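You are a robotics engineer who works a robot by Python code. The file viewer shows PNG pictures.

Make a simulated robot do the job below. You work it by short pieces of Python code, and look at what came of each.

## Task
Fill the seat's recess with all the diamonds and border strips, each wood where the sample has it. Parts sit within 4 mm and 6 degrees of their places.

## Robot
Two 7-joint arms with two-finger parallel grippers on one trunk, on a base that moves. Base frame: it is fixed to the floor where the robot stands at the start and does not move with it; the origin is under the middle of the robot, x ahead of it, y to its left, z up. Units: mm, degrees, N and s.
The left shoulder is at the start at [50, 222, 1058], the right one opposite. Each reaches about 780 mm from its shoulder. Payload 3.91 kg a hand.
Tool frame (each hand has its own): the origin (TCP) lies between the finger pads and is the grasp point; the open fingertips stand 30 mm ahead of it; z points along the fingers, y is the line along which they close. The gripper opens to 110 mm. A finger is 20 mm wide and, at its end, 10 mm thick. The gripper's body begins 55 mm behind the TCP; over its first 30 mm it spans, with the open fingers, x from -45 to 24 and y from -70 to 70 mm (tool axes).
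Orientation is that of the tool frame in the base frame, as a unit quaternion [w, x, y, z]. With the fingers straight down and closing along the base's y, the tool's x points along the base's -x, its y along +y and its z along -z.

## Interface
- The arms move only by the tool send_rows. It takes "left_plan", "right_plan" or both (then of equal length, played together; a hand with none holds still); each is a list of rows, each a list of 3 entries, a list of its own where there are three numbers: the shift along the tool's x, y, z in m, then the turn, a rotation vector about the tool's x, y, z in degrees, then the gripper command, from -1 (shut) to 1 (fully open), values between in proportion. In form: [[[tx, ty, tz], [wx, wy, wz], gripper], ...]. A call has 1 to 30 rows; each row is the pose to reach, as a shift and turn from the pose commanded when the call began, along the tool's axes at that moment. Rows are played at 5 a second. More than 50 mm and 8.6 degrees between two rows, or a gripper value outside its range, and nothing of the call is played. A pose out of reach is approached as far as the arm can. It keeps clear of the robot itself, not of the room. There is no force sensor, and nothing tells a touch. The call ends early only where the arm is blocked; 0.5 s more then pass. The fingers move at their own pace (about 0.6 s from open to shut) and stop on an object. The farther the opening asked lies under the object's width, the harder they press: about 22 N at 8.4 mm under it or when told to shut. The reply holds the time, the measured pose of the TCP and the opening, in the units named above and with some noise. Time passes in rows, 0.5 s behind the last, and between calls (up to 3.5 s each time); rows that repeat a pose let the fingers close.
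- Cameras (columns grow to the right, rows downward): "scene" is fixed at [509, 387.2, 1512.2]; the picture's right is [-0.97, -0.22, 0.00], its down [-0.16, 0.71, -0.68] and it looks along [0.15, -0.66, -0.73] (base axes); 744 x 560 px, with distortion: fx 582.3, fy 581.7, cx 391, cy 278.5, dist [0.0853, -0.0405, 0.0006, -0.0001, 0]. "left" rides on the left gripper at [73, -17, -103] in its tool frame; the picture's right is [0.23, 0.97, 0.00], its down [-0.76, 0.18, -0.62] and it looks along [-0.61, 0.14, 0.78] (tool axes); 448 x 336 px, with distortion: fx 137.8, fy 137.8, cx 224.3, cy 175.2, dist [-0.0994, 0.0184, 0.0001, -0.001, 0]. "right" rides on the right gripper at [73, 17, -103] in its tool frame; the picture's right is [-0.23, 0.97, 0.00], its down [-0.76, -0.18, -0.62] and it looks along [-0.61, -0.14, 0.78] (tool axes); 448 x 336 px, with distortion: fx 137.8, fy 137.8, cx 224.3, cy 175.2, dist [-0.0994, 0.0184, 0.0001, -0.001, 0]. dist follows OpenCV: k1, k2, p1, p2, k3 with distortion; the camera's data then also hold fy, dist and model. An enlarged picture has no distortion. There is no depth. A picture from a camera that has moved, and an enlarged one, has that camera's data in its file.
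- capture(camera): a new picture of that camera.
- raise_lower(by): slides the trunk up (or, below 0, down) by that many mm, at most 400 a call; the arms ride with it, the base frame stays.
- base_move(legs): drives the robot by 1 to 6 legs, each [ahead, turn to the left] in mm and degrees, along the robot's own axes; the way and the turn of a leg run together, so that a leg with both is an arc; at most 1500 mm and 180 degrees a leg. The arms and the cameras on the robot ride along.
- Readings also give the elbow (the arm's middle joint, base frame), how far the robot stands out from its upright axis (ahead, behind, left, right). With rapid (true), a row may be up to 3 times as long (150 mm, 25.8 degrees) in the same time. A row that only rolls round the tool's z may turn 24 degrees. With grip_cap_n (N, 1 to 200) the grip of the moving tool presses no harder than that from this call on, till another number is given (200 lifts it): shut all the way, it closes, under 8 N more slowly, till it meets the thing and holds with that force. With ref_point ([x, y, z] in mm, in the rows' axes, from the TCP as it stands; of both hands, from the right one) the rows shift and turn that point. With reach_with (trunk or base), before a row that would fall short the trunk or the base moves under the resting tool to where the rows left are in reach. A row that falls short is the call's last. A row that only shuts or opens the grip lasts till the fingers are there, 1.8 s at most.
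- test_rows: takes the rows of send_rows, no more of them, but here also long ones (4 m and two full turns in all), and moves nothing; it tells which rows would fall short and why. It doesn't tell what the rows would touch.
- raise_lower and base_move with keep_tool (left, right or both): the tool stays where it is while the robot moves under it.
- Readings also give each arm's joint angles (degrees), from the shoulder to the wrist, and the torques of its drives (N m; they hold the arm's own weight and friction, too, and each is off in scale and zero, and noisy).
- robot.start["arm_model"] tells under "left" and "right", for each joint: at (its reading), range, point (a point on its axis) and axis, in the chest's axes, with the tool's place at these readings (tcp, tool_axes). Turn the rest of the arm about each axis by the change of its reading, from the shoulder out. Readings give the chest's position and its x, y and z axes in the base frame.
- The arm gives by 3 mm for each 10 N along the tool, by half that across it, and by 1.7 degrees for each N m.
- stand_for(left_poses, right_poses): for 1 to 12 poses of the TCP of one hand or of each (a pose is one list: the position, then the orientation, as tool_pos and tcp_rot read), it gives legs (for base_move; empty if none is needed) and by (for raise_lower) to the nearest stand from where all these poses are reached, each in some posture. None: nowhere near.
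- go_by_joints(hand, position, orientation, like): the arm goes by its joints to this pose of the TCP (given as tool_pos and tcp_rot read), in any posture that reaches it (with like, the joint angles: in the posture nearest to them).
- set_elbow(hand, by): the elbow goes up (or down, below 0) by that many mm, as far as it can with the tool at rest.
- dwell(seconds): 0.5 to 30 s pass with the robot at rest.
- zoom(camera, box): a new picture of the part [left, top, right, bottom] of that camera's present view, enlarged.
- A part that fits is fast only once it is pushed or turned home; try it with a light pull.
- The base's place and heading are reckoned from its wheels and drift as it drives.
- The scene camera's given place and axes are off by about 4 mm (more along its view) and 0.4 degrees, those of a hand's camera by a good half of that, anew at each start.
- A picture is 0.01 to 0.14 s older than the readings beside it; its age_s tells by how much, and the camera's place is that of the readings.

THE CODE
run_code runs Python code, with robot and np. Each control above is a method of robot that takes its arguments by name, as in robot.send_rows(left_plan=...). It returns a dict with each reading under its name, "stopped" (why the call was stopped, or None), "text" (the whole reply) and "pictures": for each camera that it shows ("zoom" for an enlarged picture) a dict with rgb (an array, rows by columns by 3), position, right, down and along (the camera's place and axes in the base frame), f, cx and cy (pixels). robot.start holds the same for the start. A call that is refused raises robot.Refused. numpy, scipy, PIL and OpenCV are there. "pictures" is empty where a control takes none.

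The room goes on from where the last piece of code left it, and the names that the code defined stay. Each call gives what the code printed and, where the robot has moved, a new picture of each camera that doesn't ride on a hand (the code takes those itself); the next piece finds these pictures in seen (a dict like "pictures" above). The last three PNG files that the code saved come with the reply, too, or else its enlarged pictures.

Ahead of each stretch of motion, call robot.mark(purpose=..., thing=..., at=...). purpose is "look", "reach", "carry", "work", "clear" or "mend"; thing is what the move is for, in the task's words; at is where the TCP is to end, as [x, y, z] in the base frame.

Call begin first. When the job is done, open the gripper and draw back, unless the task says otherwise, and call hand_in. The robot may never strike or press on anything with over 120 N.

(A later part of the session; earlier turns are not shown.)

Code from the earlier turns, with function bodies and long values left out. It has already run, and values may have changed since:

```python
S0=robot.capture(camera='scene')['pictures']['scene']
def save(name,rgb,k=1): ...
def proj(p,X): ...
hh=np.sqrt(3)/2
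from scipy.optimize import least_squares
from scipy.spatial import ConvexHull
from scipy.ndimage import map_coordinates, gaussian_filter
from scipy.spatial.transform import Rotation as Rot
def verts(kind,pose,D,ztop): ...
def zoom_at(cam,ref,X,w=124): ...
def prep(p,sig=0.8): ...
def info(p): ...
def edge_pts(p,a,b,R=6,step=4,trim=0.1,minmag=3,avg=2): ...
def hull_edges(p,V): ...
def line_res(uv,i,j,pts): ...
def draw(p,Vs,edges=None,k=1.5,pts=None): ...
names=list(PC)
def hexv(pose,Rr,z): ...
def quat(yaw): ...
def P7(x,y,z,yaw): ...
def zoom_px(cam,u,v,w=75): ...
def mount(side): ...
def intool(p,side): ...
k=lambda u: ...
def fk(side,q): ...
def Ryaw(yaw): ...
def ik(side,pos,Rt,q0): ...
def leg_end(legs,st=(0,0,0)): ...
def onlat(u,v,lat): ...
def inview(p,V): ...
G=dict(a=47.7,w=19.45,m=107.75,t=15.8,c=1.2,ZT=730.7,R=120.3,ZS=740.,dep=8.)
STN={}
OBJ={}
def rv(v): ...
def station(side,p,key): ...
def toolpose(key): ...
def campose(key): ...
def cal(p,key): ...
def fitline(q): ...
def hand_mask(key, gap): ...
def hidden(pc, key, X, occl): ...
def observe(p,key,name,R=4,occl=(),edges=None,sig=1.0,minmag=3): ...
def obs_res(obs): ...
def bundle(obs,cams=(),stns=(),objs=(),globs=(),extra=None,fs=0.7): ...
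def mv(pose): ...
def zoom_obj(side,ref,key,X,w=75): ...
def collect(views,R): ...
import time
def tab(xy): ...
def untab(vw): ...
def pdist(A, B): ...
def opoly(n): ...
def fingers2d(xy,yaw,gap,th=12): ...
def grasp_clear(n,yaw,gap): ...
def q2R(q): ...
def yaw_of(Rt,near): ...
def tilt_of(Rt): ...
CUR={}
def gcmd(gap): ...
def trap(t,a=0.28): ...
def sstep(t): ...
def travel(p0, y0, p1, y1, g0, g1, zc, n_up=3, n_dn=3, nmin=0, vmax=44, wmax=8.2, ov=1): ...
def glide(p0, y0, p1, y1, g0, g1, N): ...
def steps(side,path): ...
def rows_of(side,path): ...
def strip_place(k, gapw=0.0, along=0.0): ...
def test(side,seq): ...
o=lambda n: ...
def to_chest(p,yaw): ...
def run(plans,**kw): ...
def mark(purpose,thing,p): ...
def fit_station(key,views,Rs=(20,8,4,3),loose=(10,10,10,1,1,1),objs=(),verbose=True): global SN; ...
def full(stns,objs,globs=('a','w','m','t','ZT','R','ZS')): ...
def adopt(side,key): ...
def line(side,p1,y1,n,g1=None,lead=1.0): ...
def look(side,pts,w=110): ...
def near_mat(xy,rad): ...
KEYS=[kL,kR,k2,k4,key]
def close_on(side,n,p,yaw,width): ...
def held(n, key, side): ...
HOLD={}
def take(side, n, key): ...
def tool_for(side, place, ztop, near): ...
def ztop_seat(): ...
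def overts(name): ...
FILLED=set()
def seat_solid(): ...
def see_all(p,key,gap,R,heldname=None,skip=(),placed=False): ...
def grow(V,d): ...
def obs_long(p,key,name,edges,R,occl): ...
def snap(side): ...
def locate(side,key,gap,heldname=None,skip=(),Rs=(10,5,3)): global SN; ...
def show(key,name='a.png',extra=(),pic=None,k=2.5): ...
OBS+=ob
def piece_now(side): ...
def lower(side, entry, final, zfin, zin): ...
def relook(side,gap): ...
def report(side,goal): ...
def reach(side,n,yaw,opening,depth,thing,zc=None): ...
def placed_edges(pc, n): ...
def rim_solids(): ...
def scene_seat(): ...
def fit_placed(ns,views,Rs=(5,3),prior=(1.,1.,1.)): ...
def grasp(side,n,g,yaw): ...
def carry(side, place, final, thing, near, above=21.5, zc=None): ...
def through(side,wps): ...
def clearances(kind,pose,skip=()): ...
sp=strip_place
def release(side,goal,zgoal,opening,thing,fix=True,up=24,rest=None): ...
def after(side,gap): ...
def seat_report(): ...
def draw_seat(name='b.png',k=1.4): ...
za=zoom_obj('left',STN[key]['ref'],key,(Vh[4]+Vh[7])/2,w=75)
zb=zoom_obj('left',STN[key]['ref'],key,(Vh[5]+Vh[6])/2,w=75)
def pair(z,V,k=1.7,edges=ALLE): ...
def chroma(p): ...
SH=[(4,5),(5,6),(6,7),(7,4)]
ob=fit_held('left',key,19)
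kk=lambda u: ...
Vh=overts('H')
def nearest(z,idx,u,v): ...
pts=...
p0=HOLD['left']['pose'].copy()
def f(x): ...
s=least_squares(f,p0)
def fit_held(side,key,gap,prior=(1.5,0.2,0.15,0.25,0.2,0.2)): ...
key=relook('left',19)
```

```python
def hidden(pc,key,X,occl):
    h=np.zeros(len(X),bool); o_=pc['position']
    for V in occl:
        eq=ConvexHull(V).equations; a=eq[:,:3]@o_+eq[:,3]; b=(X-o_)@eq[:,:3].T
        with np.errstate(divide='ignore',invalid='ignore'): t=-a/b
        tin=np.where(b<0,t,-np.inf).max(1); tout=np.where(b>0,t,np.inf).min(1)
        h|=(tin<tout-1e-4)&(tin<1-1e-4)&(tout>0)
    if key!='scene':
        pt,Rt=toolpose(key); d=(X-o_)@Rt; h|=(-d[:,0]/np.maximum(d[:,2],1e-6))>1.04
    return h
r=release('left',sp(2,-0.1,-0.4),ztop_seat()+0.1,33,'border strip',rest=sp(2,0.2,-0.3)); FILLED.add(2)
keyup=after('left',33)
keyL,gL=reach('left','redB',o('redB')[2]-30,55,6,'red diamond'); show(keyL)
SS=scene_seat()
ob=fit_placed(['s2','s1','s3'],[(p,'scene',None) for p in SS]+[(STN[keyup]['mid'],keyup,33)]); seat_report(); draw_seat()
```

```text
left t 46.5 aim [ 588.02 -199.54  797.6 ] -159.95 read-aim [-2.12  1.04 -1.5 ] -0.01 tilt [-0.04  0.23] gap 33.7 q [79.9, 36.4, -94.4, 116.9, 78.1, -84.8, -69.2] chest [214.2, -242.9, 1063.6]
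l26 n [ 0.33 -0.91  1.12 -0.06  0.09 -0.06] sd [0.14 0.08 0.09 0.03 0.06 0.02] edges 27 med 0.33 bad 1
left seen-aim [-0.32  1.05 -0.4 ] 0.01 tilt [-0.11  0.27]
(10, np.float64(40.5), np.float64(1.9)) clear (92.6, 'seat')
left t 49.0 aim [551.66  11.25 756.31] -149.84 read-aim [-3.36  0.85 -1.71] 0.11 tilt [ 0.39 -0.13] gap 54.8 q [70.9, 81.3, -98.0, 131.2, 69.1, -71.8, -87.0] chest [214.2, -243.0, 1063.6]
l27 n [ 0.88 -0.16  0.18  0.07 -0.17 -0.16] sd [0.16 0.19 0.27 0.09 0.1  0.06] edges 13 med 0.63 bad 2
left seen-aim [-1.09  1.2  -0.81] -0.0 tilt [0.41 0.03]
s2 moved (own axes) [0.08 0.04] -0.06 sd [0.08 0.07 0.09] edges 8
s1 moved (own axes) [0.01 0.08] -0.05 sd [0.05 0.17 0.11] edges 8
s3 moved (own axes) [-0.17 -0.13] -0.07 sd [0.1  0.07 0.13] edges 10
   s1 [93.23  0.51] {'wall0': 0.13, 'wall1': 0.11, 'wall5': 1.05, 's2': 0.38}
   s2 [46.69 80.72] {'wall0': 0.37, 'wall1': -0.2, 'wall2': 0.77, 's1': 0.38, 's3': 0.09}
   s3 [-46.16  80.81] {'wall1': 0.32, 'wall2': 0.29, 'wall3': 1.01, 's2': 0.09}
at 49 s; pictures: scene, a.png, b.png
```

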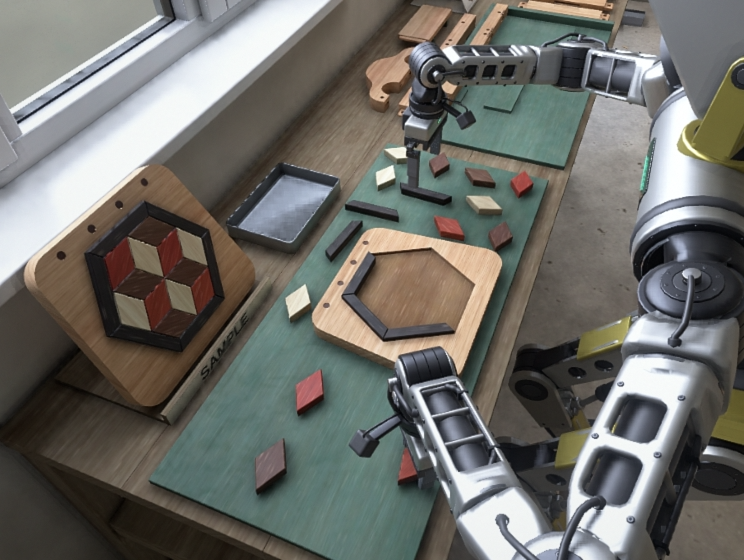

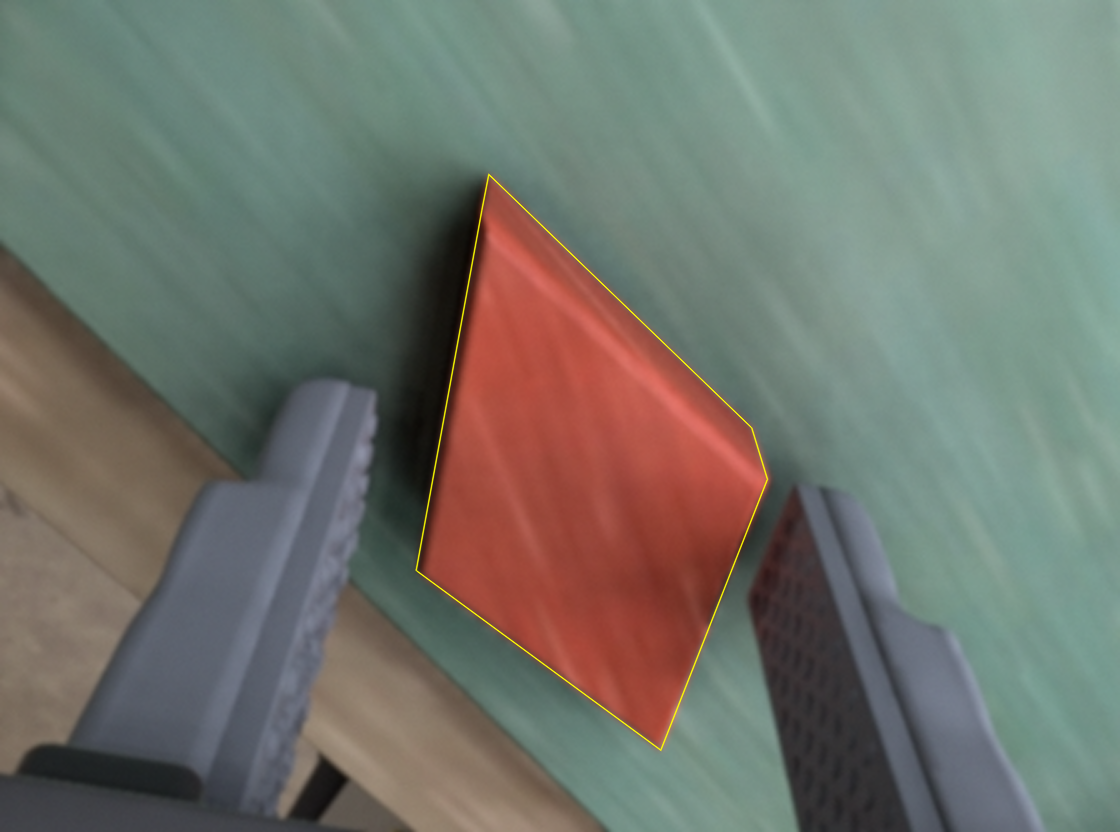

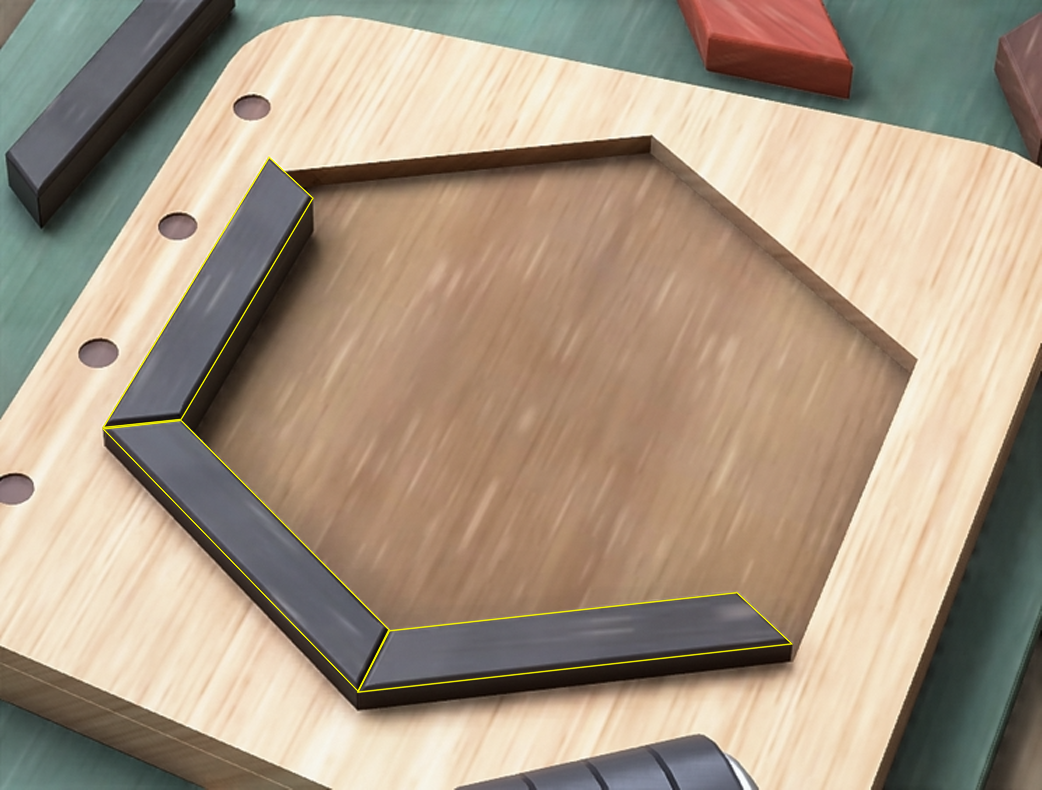

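```python
key=snap('right'); ob=locate('right',key,110); adopt('right',key)
test('right',[(o('s6'),790,-11.6),(o('s6'),755,-11.6),(o('s6'),812,-11.6),(sp(4),812,-40),(sp(4),773,-40),(o('s5'),800,-7.5),(o('s5'),755,-7.5),(o('s5'),812,-7.5),(sp(5),812,-160),(sp(5),773,-160),(o('s4'),800,-107),(o('s4'),755,-107),(o('s4'),812,-107),(sp(3),812,-100),(sp(3),773,-100)])
g=np.r_[o('s6')[:2],G['ZT']+23]; yw=o('s6')[2]+90
mark('reach','border strip',g)
r=run({'right':line('right',g,yw,5,g1=33,lead=0.6)})
key=snap('right'); ob=locate('right',key,33); adopt('right',key); OBS.extend(ob); KEYS.append(key); show(key)
```

```text
r28 n [ 0.74  0.54  0.59  0.1  -0.01 -0.03] sd [0.09 0.08 0.06 0.03 0.04 0.01] edges 72 med 0.16 bad 6
right seen-aim [0.52 0.35 0.92] 0.09 tilt [-0.08  0.03]
right every row is in reach
right t 50.3 aim [ 643.   -577.36  755.31] -11.72 read-aim [ 0.2   1.26 -0.81] -0.21 tilt [-0.13 -0.1 ] gap 32.6 q [56.2, 45.8, -63.1, 89.5, -112.9, 91.0, -139.3] chest [214.2, -243.0, 1063.7]
r29 n [-0.64  1.33  1.35  0.06 -0.04 -0.09] sd [0.05 0.05 0.06 0.03 0.05 0.02] edges 51 med 0.28 bad 4
right seen-aim [0.02 0.81 0.59] -0.32 tilt [-0.09  0.04]
at 50 s; pictures: scene, a.png
```

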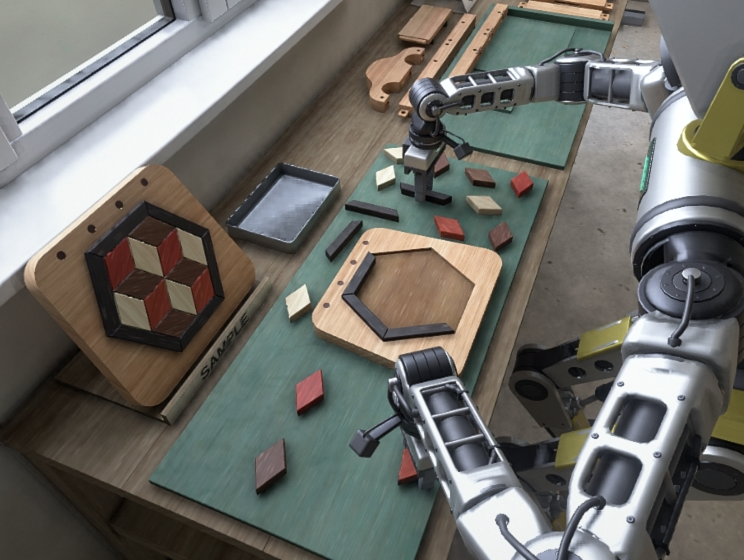

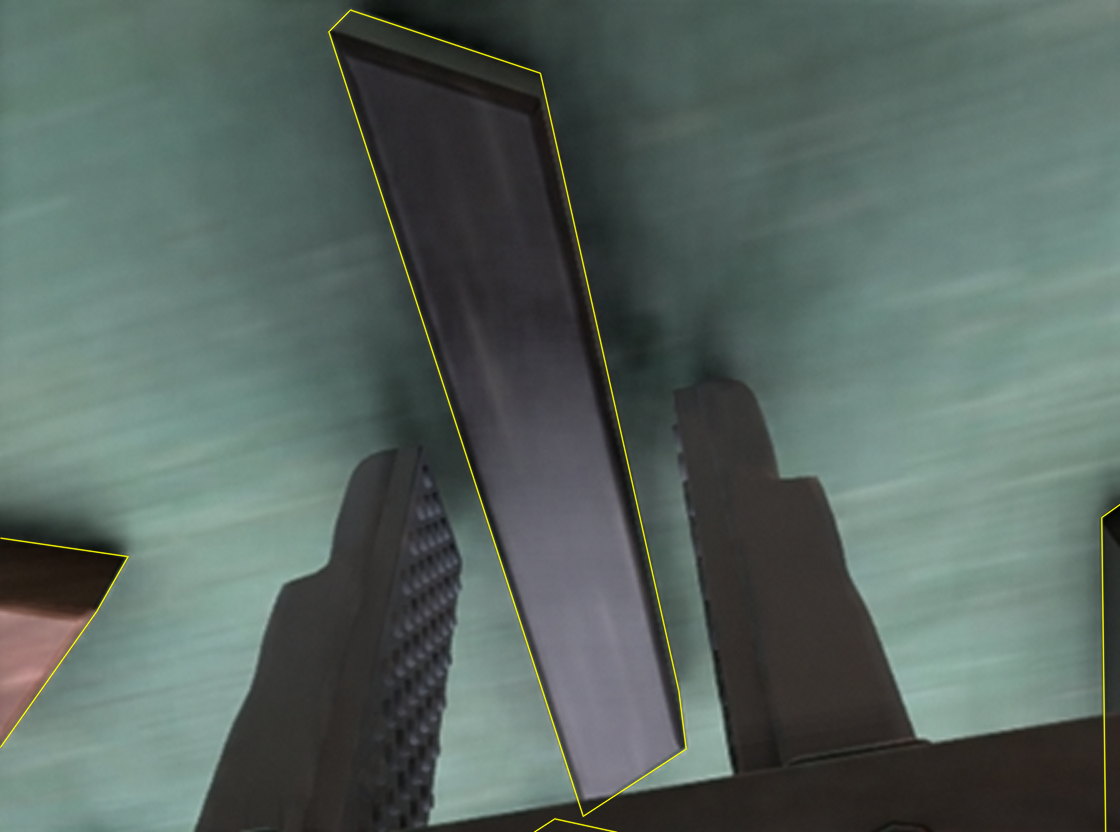

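```python
def grasp(side,n,g,yaw):
    width=G['w'] if OBJ[n]['kind']=='s' else G['a']*hh
    c=CUR[side]; path=[]; e=np.array(g)-c['p']
    if np.linalg.norm(e[:2])>1.6 or abs(e[2])>0.7 or abs(yaw-c['yaw'])>1.0: p=np.array(g,float); path.append((p,yaw,width+9))
    else: p,yaw=c['p'],c['yaw']
    path.append((p,yaw,width-7)); r=run({side:path})
    gap=r[side+'_finger_gap']
    if abs(gap-width)>3: raise RuntimeError('gap %s'%gap)
    key=snap(side); ob=locate(side,key,gap,skip=(n,)); adopt(side,key); take(side,n,key)
    OBJ['H']=dict(kind=OBJ[n]['kind'],pose=HOLD[side]['pose'].copy(),where=('hand',key)); fit_held(side,key,gap)
    return key,gap
key,gap=grasp('right','s6',g,yw)
key=carry('right',sp(4,2.0,0),sp(4),'border strip',-40,above=14,zc=808); show(key,extra=('H',)); save('b.png',STN[key]['ref']['rgb'],2.5)
```

```text
right t 51.0 aim [ 643.02 -576.55  755.9 ] -12.05 read-aim [ 0.18  0.55 -1.6 ] 0.11 tilt [-0.01 -0.11] gap 18.7 q [56.2, 45.8, -63.1, 89.5, -112.9, 91.0, -139.3] chest [214.2, -243.0, 1063.6]
r30 n [-0.74  1.33  1.37  0.05 -0.03 -0.08] sd [0.05 0.06 0.07 0.03 0.05 0.02] edges 39 med 0.23 bad 1
right seen-aim [-0.07  0.09 -0.15] 0.0 tilt [-0.08  0.03]
held s6 [ -0.28   0.    90.   -23.44   0.     0.  ] 0.87
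in hand [ 0.01  0.21 -0.03  0.07  0.01  0.01] sd [1.5  0.09 0.1  0.24 0.2  0.2 ] edges 3 med 0.12
(12, np.float64(39.0), np.float64(4.7))
right t 53.7 aim [ 561.08 -357.48  787.59] -40.0 read-aim [-1.88 -0.62 -2.59] 0.23 tilt [ 0.32 -0.12] gap 18.7 q [61.7, 26.6, -76.8, 112.4, -114.0, 99.0, -68.6] chest [214.1, -242.7, 1063.7]
r31 n [ 1.03 -0.84  1.01 -0.14 -0.1  -0.  ] sd [0.12 0.22 0.15 0.09 0.09 0.02] edges 22 med 0.23 bad 0
in hand [ 0.    0.14 -0.01  0.05  0.01  0.  ] sd [1.5  0.09 0.1  0.24 0.2  0.2 ] edges 3 med 0.1
right seen-aim [-1.66 -0.62 -2.37] 0.25 tilt [ 0.5  -0.31]
at 54 s; pictures: scene, a.png, b.png
```

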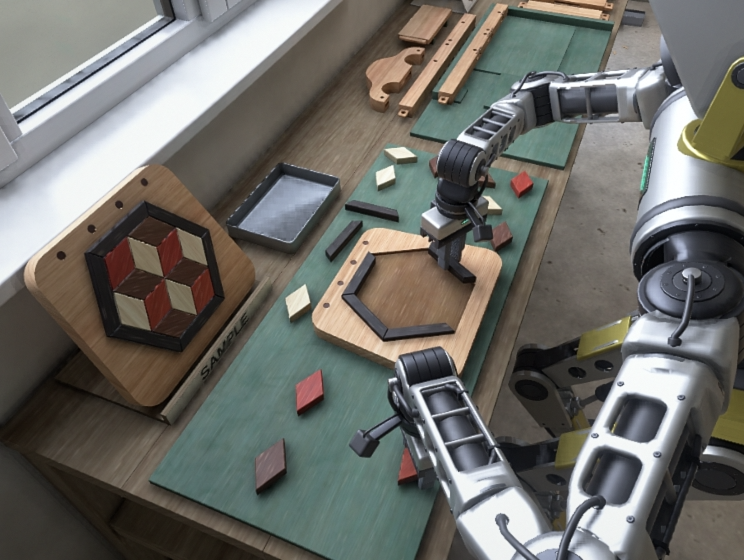

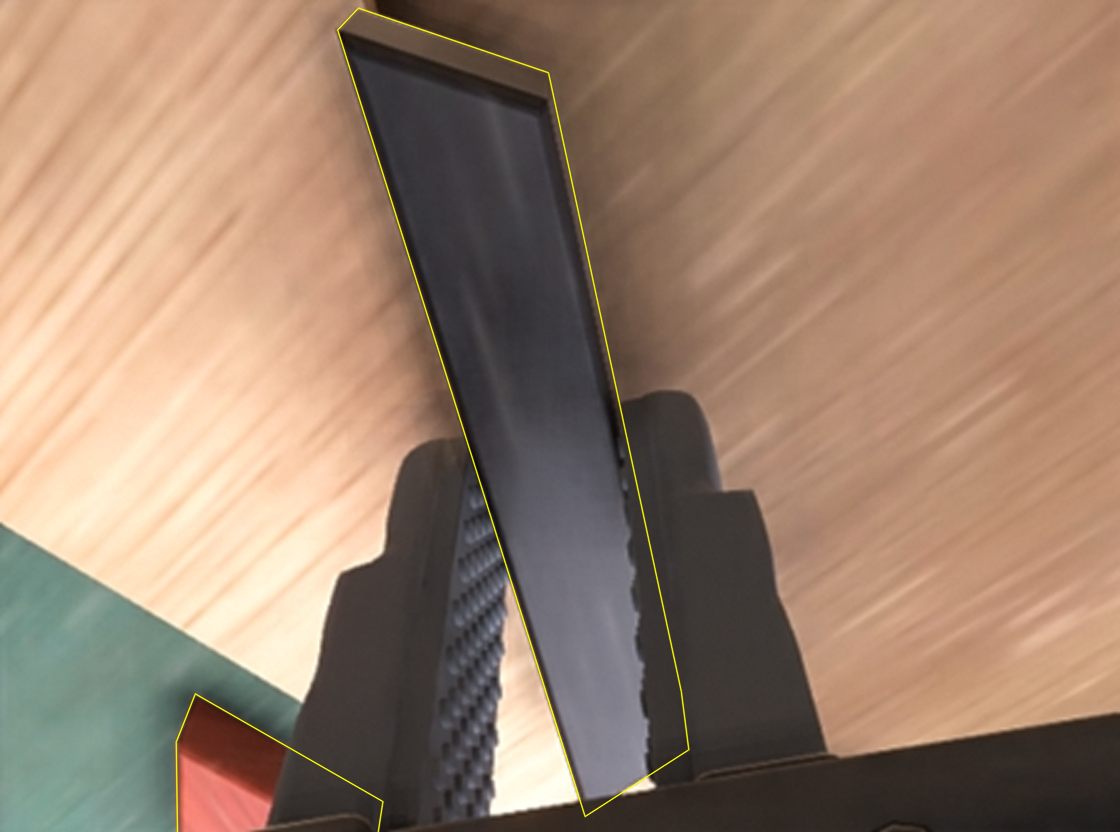

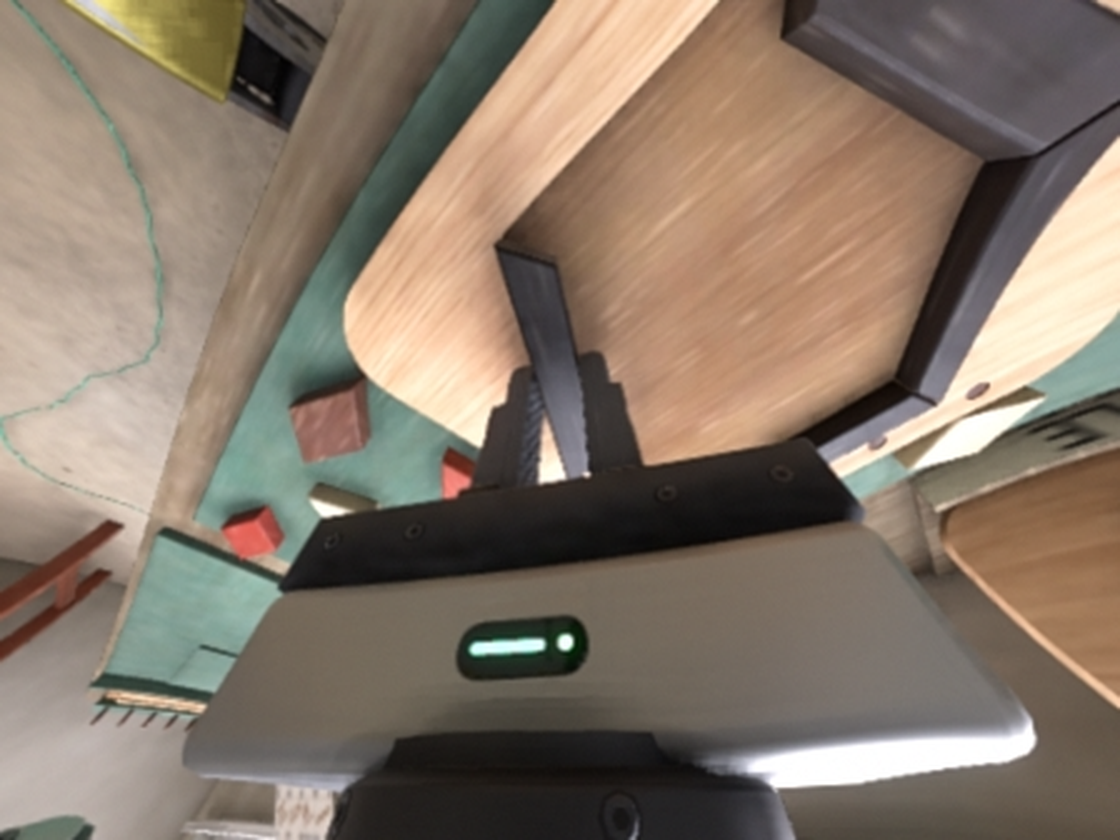

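```python
def relax(side,f=0.3):
    # part of the hand's lag goes away by itself once it moves on
    c=CUR[side]; aim=AIM[side]; c['p']=c['p']-f*(c['p']-aim[0]); y=c['yaw']-f*(c['yaw']-aim[1])
    E=Rot.from_matrix(c['R']@Ryaw(c['yaw']).T).as_rotvec(); c['R']=Rot.from_rotvec(E*(1-f)).as_matrix()@Ryaw(y); c['yaw']=y
AIM={'right':(np.array([561.08,-357.48,787.59]),-40.0)}
_run=run
def run(plans,**kw):
    r=_run(plans,**kw)
    for s_,p in plans.items(): AIM[s_]=(np.array(p[-1][0],float),p[-1][1])
    return r
relax('right')
r=through('right',[(sp(4,2.5,0),11.5),(sp(4,2.5,0),8.5),(sp(4,2.3,0),3.5),(sp(4,1.0,0),0.6),(sp(4,-0.4,0),0.1)])
key=relook('right',19); report('right',sp(4,0,0)); print(clearances('s',piece_now('right')[0])); show(key,extra=('H',))
zq=zoom_at('scene',cal(S0,'scene'),np.r_[sp(4)[:2],745]); save('b.png',draw(cal(zq,'scene'),[overts('H')],edges=SH,k=1.5))
```

```text
right t 54.9 aim [ 559.54 -359.31  773.69] -40.0 read-aim [-0.04  0.51  0.21] 0.23 tilt [-0.25  0.33] gap 18.7 q [60.6, 27.0, -77.4, 111.2, -114.6, 97.3, -69.9] chest [214.2, -242.5, 1063.7]
r32 n [ 2.07  0.24  0.48 -0.12 -0.15  0.04] sd [0.12 0.22 0.31 0.09 0.16 0.02] edges 22 med 0.17 bad 0
in hand [ 0.    0.12 -0.    0.04  0.01  0.  ] sd [1.5  0.09 0.1  0.24 0.2  0.2 ] edges 3 med 0.09
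right seen-aim [ 1.16 -0.2   0.3 ] 0.28 tilt [-0.08  0.38]
piece-goal (own axes) [-0.29  0.89] turn 0.28 above floor 0.39
{'wall3': 1.29, 'wall4': 0.0, 'wall5': -0.04}
at 55 s; pictures: scene, a.png, b.png
```

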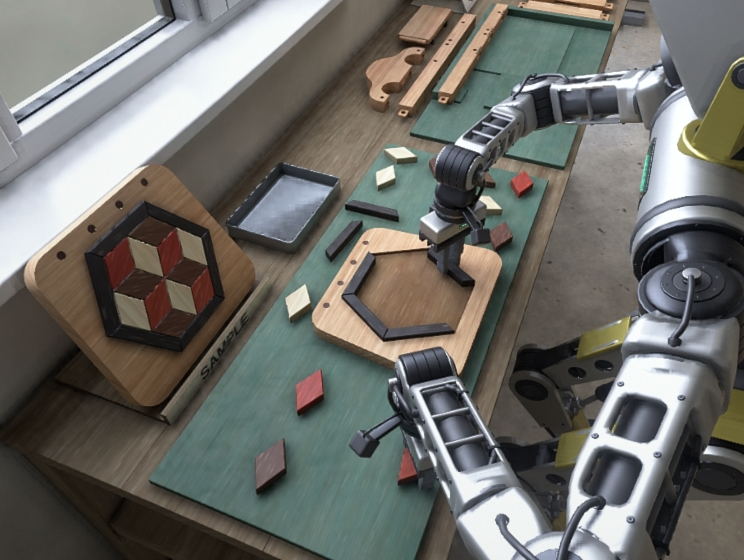

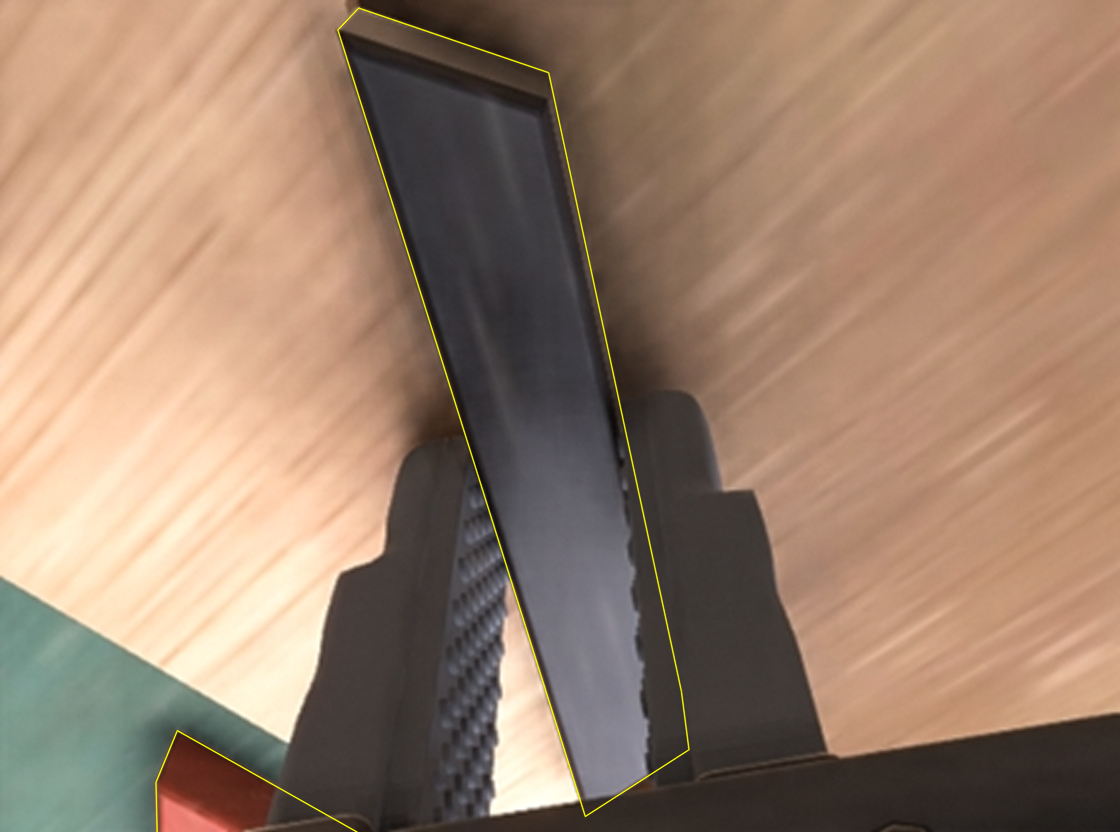

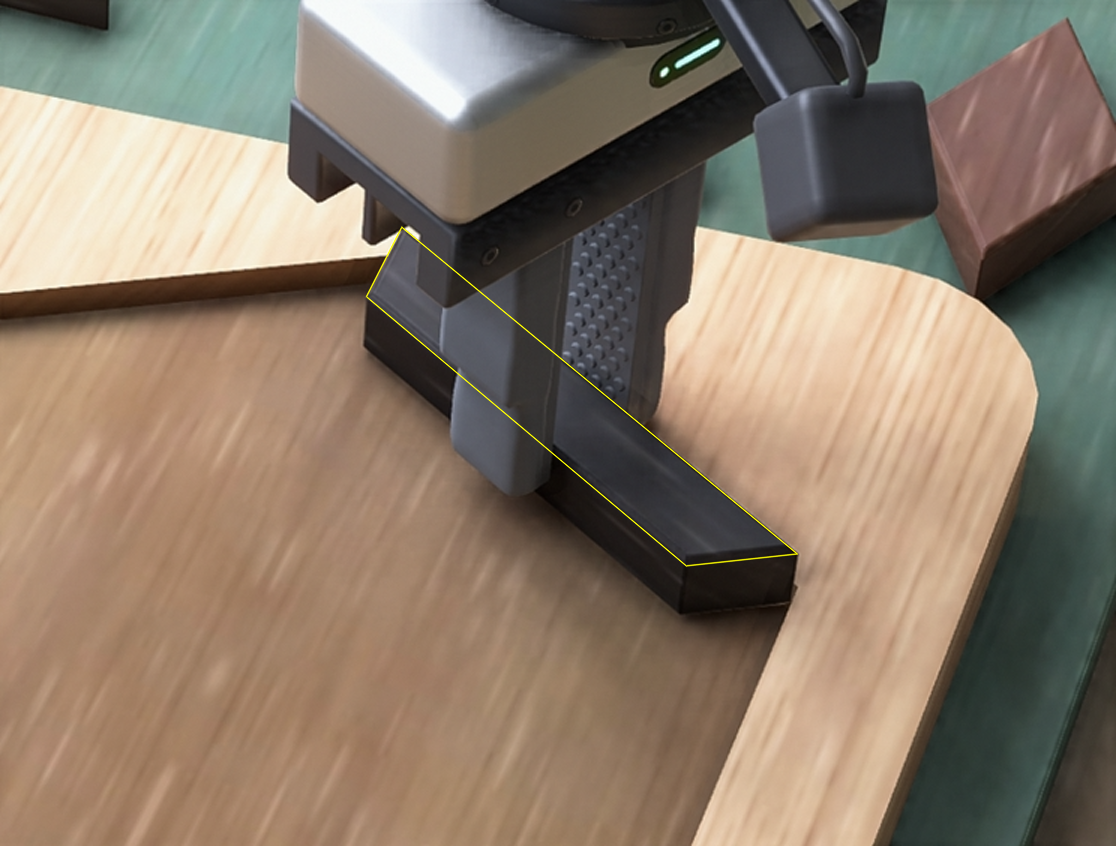

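```python
r=release('right',sp(4,0.0,-0.3),ztop_seat()+0.1,33,'border strip',rest=sp(4,0.2,-0.1)); FILLED.add(4)
keyup=after('right',33)
yw=o('s5')[2]-90
key,g=reach('right','s5',yw,33,7,'border strip'); show(key)
SS=scene_seat()
ob=fit_placed(['s6'],[(p,'scene',None) for p in SS]+[(STN[keyup]['mid'],keyup,33)]); seat_report(); draw_seat()
```

```text
right t 56.5 aim [ 559.57 -358.82  797.69] -40.0 read-aim [-1.77  1.82 -0.19] 0.02 tilt [-0.16 -0.43] gap 33.0 q [63.1, 26.2, -75.9, 112.9, -111.9, 100.8, -67.6] chest [214.1, -242.6, 1063.7]
r33 n [ 1.22 -0.16 -0.09  0.12  0.05 -0.01] sd [0.14 0.21 0.16 0.09 0.08 0.02] edges 25 med 0.19 bad 0
right seen-aim [-0.72  0.36  0.59] -0.06 tilt [-0.11 -0.28]
(10, np.float64(43.8), np.float64(6.2)) clear (16.0, 's4')
right t 58.8 aim [ 735.84 -504.85  755.31] -7.59 read-aim [-0.34 -1.15 -0.11] -0.09 tilt [ 0.23 -0.02] gap 33.0 q [70.3, 25.1, -77.3, 62.5, -107.6, 85.1, -145.5] chest [214.1, -242.7, 1063.7]
r34 n [-0.41  0.43  0.67  0.05  0.16  0.08] sd [0.06 0.06 0.06 0.02 0.06 0.01] edges 41 med 0.36 bad 13
right seen-aim [-0.6  -1.44  0.34] -0.04 tilt [0.07 0.24]
s6 moved (own axes) [0.2 0.4] 0.07 sd [0.05 0.06 0.07] edges 18
   s1 [93.23  0.51] {'wall0': 0.13, 'wall1': 0.11, 'wall5': 1.05, 's2': 0.38}
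   s2 [46.69 80.72] {'wall0': 0.37, 'wall1': -0.2, 'wall2': 0.77, 's1': 0.38, 's3': 0.09}
   s3 [-46.16  80.81] {'wall1': 0.32, 'wall2': 0.29, 'wall3': 1.01, 's2': 0.09}
   s6 [-46.45 -81.06] {'wall3': 0.71, 'wall4': -0.07, 'wall5': 0.24}
at 59 s; pictures: scene, a.png, b.png
```

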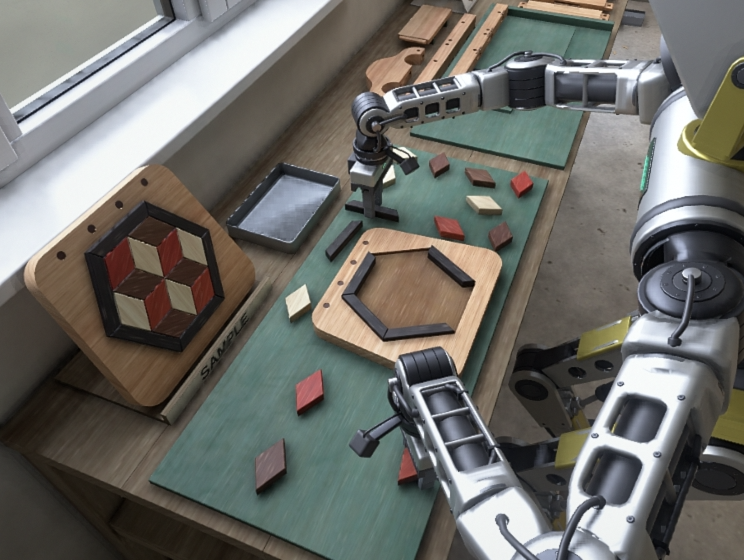

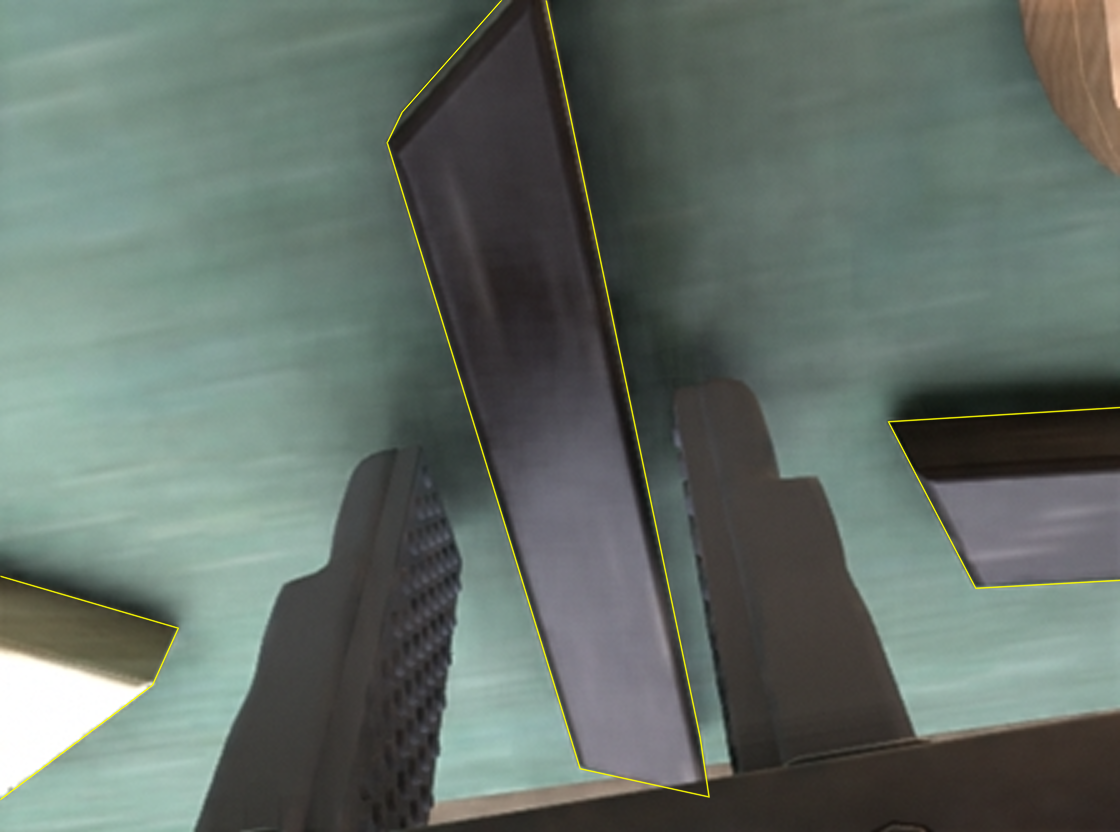

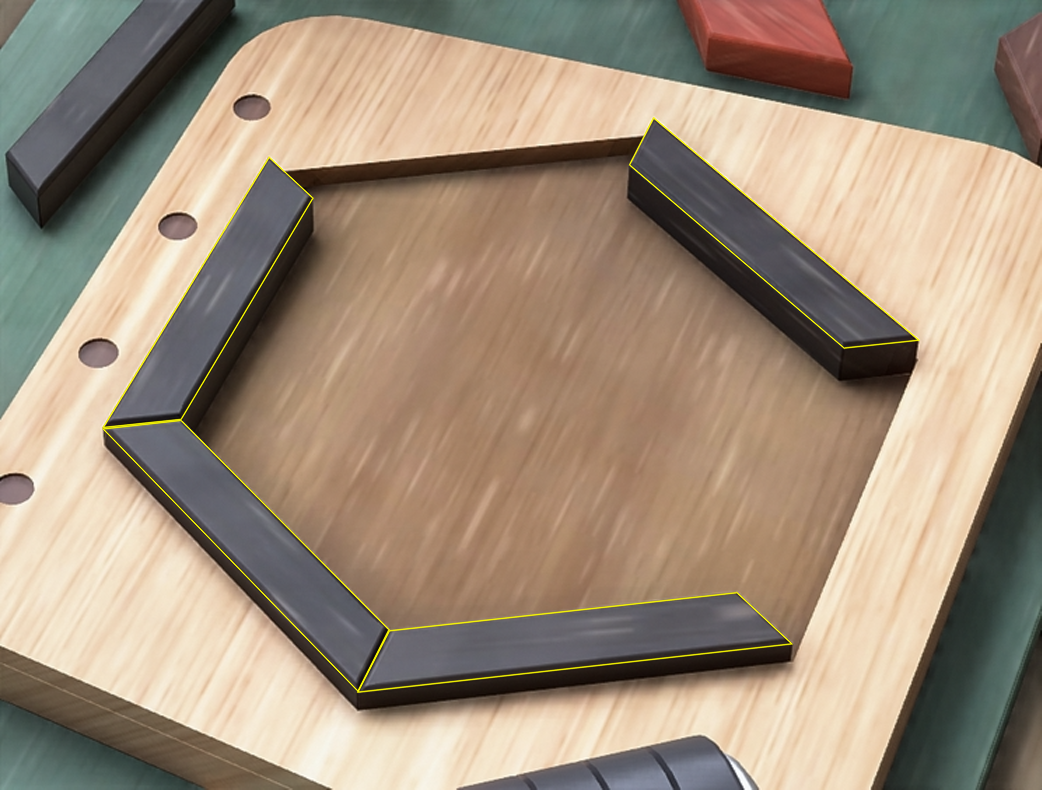

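```python
t0=time.time()
SN=np.array([0.8]*3+[0.1]*3)
used=sorted({x['key'] for x in OBS if x['key']!='scene'}); objs=sorted({x['obj'] for x in OBS}-{'out'})
h0=o('hex').copy()
full(used,objs,globs=('a','w','m','t','ZT','R','ZS','vf','vn','wf','wn'))
print(time.time()-t0,'hex moved',o('hex')-h0)
```

```text
cost 537.3 832 0.21 sd [0.04 0.04 0.09 0.04 0.26 0.09 0.26 0.12 0.11 0.14 0.15]
{'scene': array([-11.39,  -5.62,  -6.22,   0.15,   0.12,  -1.01]), 'left': array([-1.17, -1.17,  4.37,  0.19, -0.01, -0.13]), 'right': array([-0.93,  0.08, -0.74,  0.12, -0.05, -0.01])} {'a': 47.21, 'w': 19.18, 'm': 106.69, 't': 15.88, 'c': 1.2, 'ZT': 731.96, 'R': 119.01, 'ZS': 740.78, 'dep': 8.0, 'cb': 1.35, 'vf': 134.97, 'vn': -134.82, 'wf': 131.84, 'wn': 158.16}
{'L1': array([-1.26, -1.73, -0.3 ,  0.01, -0.15, -0.05]), 'L2': array([-0.54,  0.37, -0.39,  0.16,  0.1 ,  0.04]), 'R1': array([ 0.02, -0.25, -0.77, -0.02, -0.09, -0.13]), 'R3': array([ 0.6 ,  0.16,  0.07,  0.1 ,  0.07, -0.02]), 'l11': array([-0.69, -0.43,  0.96,  0.07, -0.01,  0.01]), 'l12': array([-0.63,  1.33, -0.42,  0.12,  0.02,  0.03]), 'l14': array([-0.64, -0.36,  0.16, -0.09, -0.01,  0.  ]), 'l15': array([-0.59,  0.91,  0.61,  0.02, -0.05,  0.03]), 'l17': array([-0.62,  0.13, -0.17, -0.01, -0.04,  0.03]), 'l19': array([ 0.12,  0.33, -1.29, -0.07, -0.06,  0.01]), 'l20': array([ 0.71,  0.42, -0.34,  0.06, -0.07,  0.04]), 'l22': array([-0.37,  0.67,  0.35, -0.02, -0.05, -0.17]), 'l24': array([ 1.12,  0.44, -0.51, -0.09,  0.1 ,  0.05]), 'l25': array([ 1.28, -1.06,  0.5 ,  0.11, -0.01, -0.01]), 'l27': array([ 0.52, -0.43, -0.25,  0.01, -0.06, -0.1 ]), 'r29': array([-0.92,  0.9 ,  0.84,  0.05,  0.  , -0.09]), 'r31': array([ 0.79, -1.23,  0.68, -0.08, -0.03, -0.01]), 'r32': array([ 1.84, -0.16,  0.06, -0.09, -0.05,  0.04]), 'r34':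 array([-0.73,  0.  ,  0.31,  0.06,  0.12,  0.07])} [ 619.76 -287.94   -9.99]
30.517403841018677 hex moved [-0.31 -0.32  0.01]
at 59 s; pictures: none, as the robot has not moved
```

```python
for n in names:
    if OBJ[n]['where']=='seat': OBJ[n]['pose'][:2]+=(o('hex')-h0)[:2]
STN[keyup]['n'][:3]+=[-0.3,-0.35,-0.37]
ob=fit_placed(['s1','s2','s3','s6'],[(p,'scene',None) for p in SS])
obh=fit_placed(['s1','s2'],[(p,'scene',None) for p in SS]+[(t,'l24',19) for t in STN['l24']['tiles']])
s,sd=bundle(obh,objs=['s1','s2'],globs=('cb',)); print('cb',G['cb'],sd[-1],'top',ztop_seat(),'over rim',ztop_seat()-G['ZS'])
ob=fit_placed(['s1','s2','s3','s6'],[(p,'scene',None) for p in SS]); seat_report()
adopt('right',key); adopt('left',keyL)
g=np.r_[o('s5')[:2],G['ZT']+23]
key,gap=grasp('right','s5',g,yw)
for d_,a_ in ((-1.5,0.3),(0.8,0.3),(0,0.3)): print(clearances('s',sp(5,d_,a_)))
```

```text
s1 moved (own axes) [-0.05  0.14] -0.03 sd [0.05 0.17 0.11] edges 8
s2 moved (own axes) [0.13 0.12] 0.0 sd [0.09 0.08 0.11] edges 7
s3 moved (own axes) [ 0.16 -0.24] 0.05 sd [0.12 0.09 0.19] edges 6
s6 moved (own axes) [-0.09 -0.13] 0.05 sd [0.05 0.08 0.08] edges 14
s1 moved (own axes) [0.04 0.01] -0.03 sd [0.04 0.14 0.08] edges 15
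s2 moved (own axes) [-0.06 -0.03] -0.05 sd [0.08 0.06 0.07] edges 14
cb 0.8690409112605556 0.18089420245021892 top 749.5293456488994 over rim 8.751867647828362
s1 moved (own axes) [-0.09  0.06] 0.04 sd [0.05 0.17 0.11] edges 8
s2 moved (own axes) [-0.01  0.02] 0.09 sd [0.09 0.08 0.11] edges 7
s3 moved (own axes) [-0.27  0.47] -0.06 sd [0.09 0.08 0.16] edges 8
s6 moved (own axes) [0.33 0.35] -0.01 sd [0.05 0.07 0.09] edges 14
   s1 [93.38  0.21] {'wall0': -0.02, 'wall1': 0.37, 'wall5': 0.8, 's2': 0.55}
   s2 [46.86 80.52] {'wall0': 0.28, 'wall1': -0.06, 'wall2': 1.11, 's1': 0.55, 's3': 0.44}
   s3 [-46.29  80.61] {'wall1': 0.65, 'wall2': 0.42, 'wall3': 0.95, 's2': 0.44}
   s6 [-46.39 -81.37] {'wall3': 0.84, 'wall4': -0.3, 'wall5': 0.04}
right seen-aim [-0.31 -0.43 -0.36] -0.01 tilt [0.1  0.24]
left seen-aim [-0.36 -0.27 -0.43] 0.06 tilt [ 0.29 -0.03]
right t 59.6 aim [ 734.93 -506.72  755.3 ] -7.64 read-aim [0.67 0.92 0.  ] 0.08 tilt [-0.02 -0.34] gap 18.7 q [70.4, 24.8, -77.5, 62.3, -107.8, 85.4, -145.4] chest [214.1, -242.8, 1063.7]
r35 n [ 0.25  0.04 -0.15  0.22  0.03 -0.07] sd [0.06 0.07 0.06 0.03 0.06 0.02] edges 32 med 0.24 bad 2
right seen-aim [0.29 0.25 0.04] 0.02 tilt [-0.11 -0.2 ]
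held s5 [ -0.28   0.   -90.   -23.37   0.     0.  ] -1.25
in hand [-0.36  0.23  0.    0.08  0.01  0.  ] sd [0.45 0.09 0.11 0.24 0.2  0.19] edges 4 med 0.1
{'wall0': -0.47, 'wall4': 0.05, 'wall5': -1.5, 's1': 1.62, 's6': 1.67}
{'wall0': 0.68, 'wall4': 1.2, 'wall5': 0.8, 's1': 0.47, 's6': 0.52}
{'wall0': 0.28, 'wall4': 0.8, 'wall5': -0.0, 's1': 0.87, 's6': 0.92}
at 60 s; pictures: scene, 491_zoom.png, 492_zoom.png, 493_zoom.png
```

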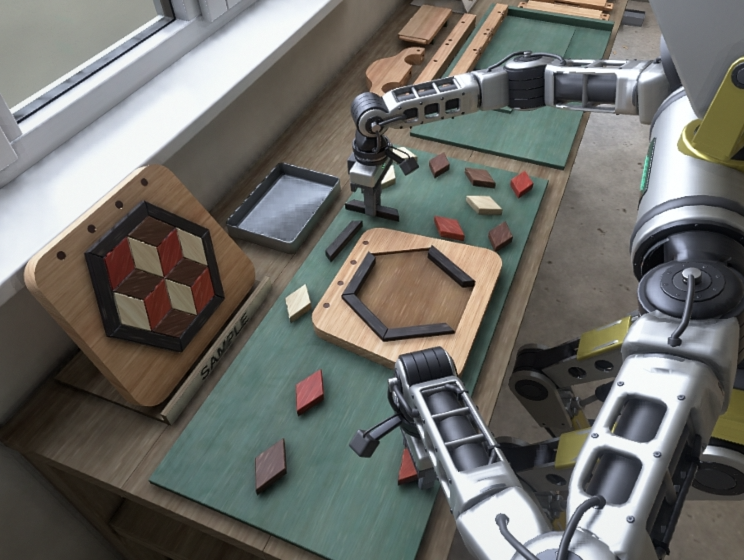

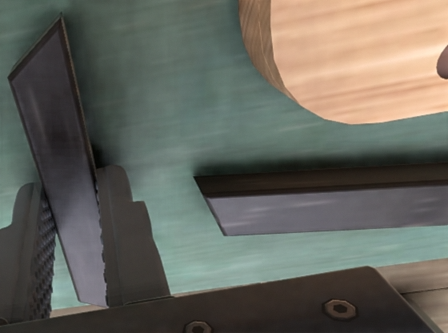

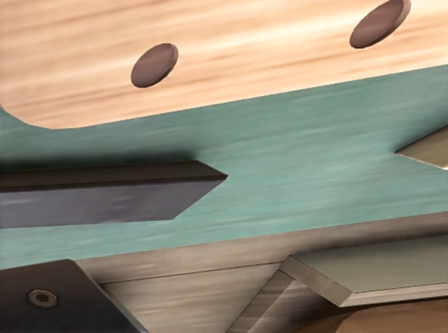

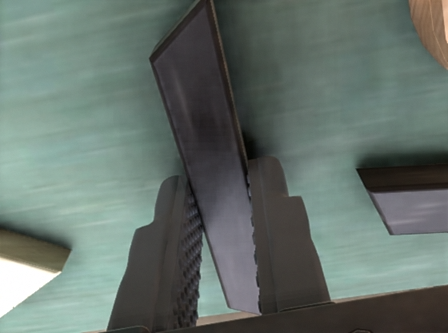

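```python
G['cb']=1.15
ob=fit_placed(['s1','s2','s3','s6'],[(p,'scene',None) for p in SS]); seat_report()
key=carry('right',sp(5,-2.0,0.3),sp(5),'border strip',-160,above=22); show(key,extra=('H',))
zq=zoom_at('scene',cal(S0,'scene'),np.r_[sp(5)[:2],755]); save('b.png',draw(cal(zq,'scene'),[overts('H'),overts('s1'),overts('s6')],edges=SH,k=1.5)); save('c.png',STN[key]['ref']['rgb'],2.5)
```

```text
s1 moved (own axes) [-0.12  0.25] 0.0 sd [0.05 0.17 0.11] edges 8
s2 moved (own axes) [0.13 0.21] -0.0 sd [0.09 0.08 0.11] edges 7
s3 moved (own axes) [ 0.22 -0.05] 0.01 sd [0.08 0.08 0.15] edges 8
s6 moved (own axes) [-0.19 -0.21] 0.02 sd [0.05 0.07 0.08] edges 14
   s1 [93.26  0.45] {'wall0': 0.1, 'wall1': 0.21, 'wall5': 1.08, 's2': 0.52}
   s2 [46.74 80.73] {'wall0': 0.4, 'wall1': -0.19, 'wall2': 0.86, 's1': 0.52, 's3': 0.4}
   s3 [-46.36  80.82] {'wall1': 0.5, 'wall2': 0.21, 'wall3': 0.88, 's2': 0.4}
   s6 [-46.48 -81.1 ] {'wall3': 0.75, 'wall4': -0.13, 'wall5': 0.32}
(29, np.float64(18.5), np.float64(8.1))
right t 65.8 aim [ 652.96 -377.45  795.18] -159.99 read-aim [ 0.04  0.15 -1.28] -0.31 tilt [ 0.25 -0.07] gap 18.7 q [62.3, 19.9, -67.7, 90.3, -116.6, 101.0, 33.6] chest [214.9, -242.7, 1062.8]
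r36 n [ 0.13 -2.33 -0.01 -0.11  0.12  0.01] sd [0.08 0.1  0.07 0.02 0.05 0.01] edges 28 med 0.26 bad 2
in hand [-0.    0.28  0.    0.09  0.02 -0.  ] sd [1.5  0.1  0.12 0.24 0.2  0.2 ] edges 3 med 0.21
right seen-aim [ 1.6   0.12 -1.23] -0.33 tilt [ 0.21 -0.13]
at 66 s; pictures: scene, a.png, b.png, c.png
```

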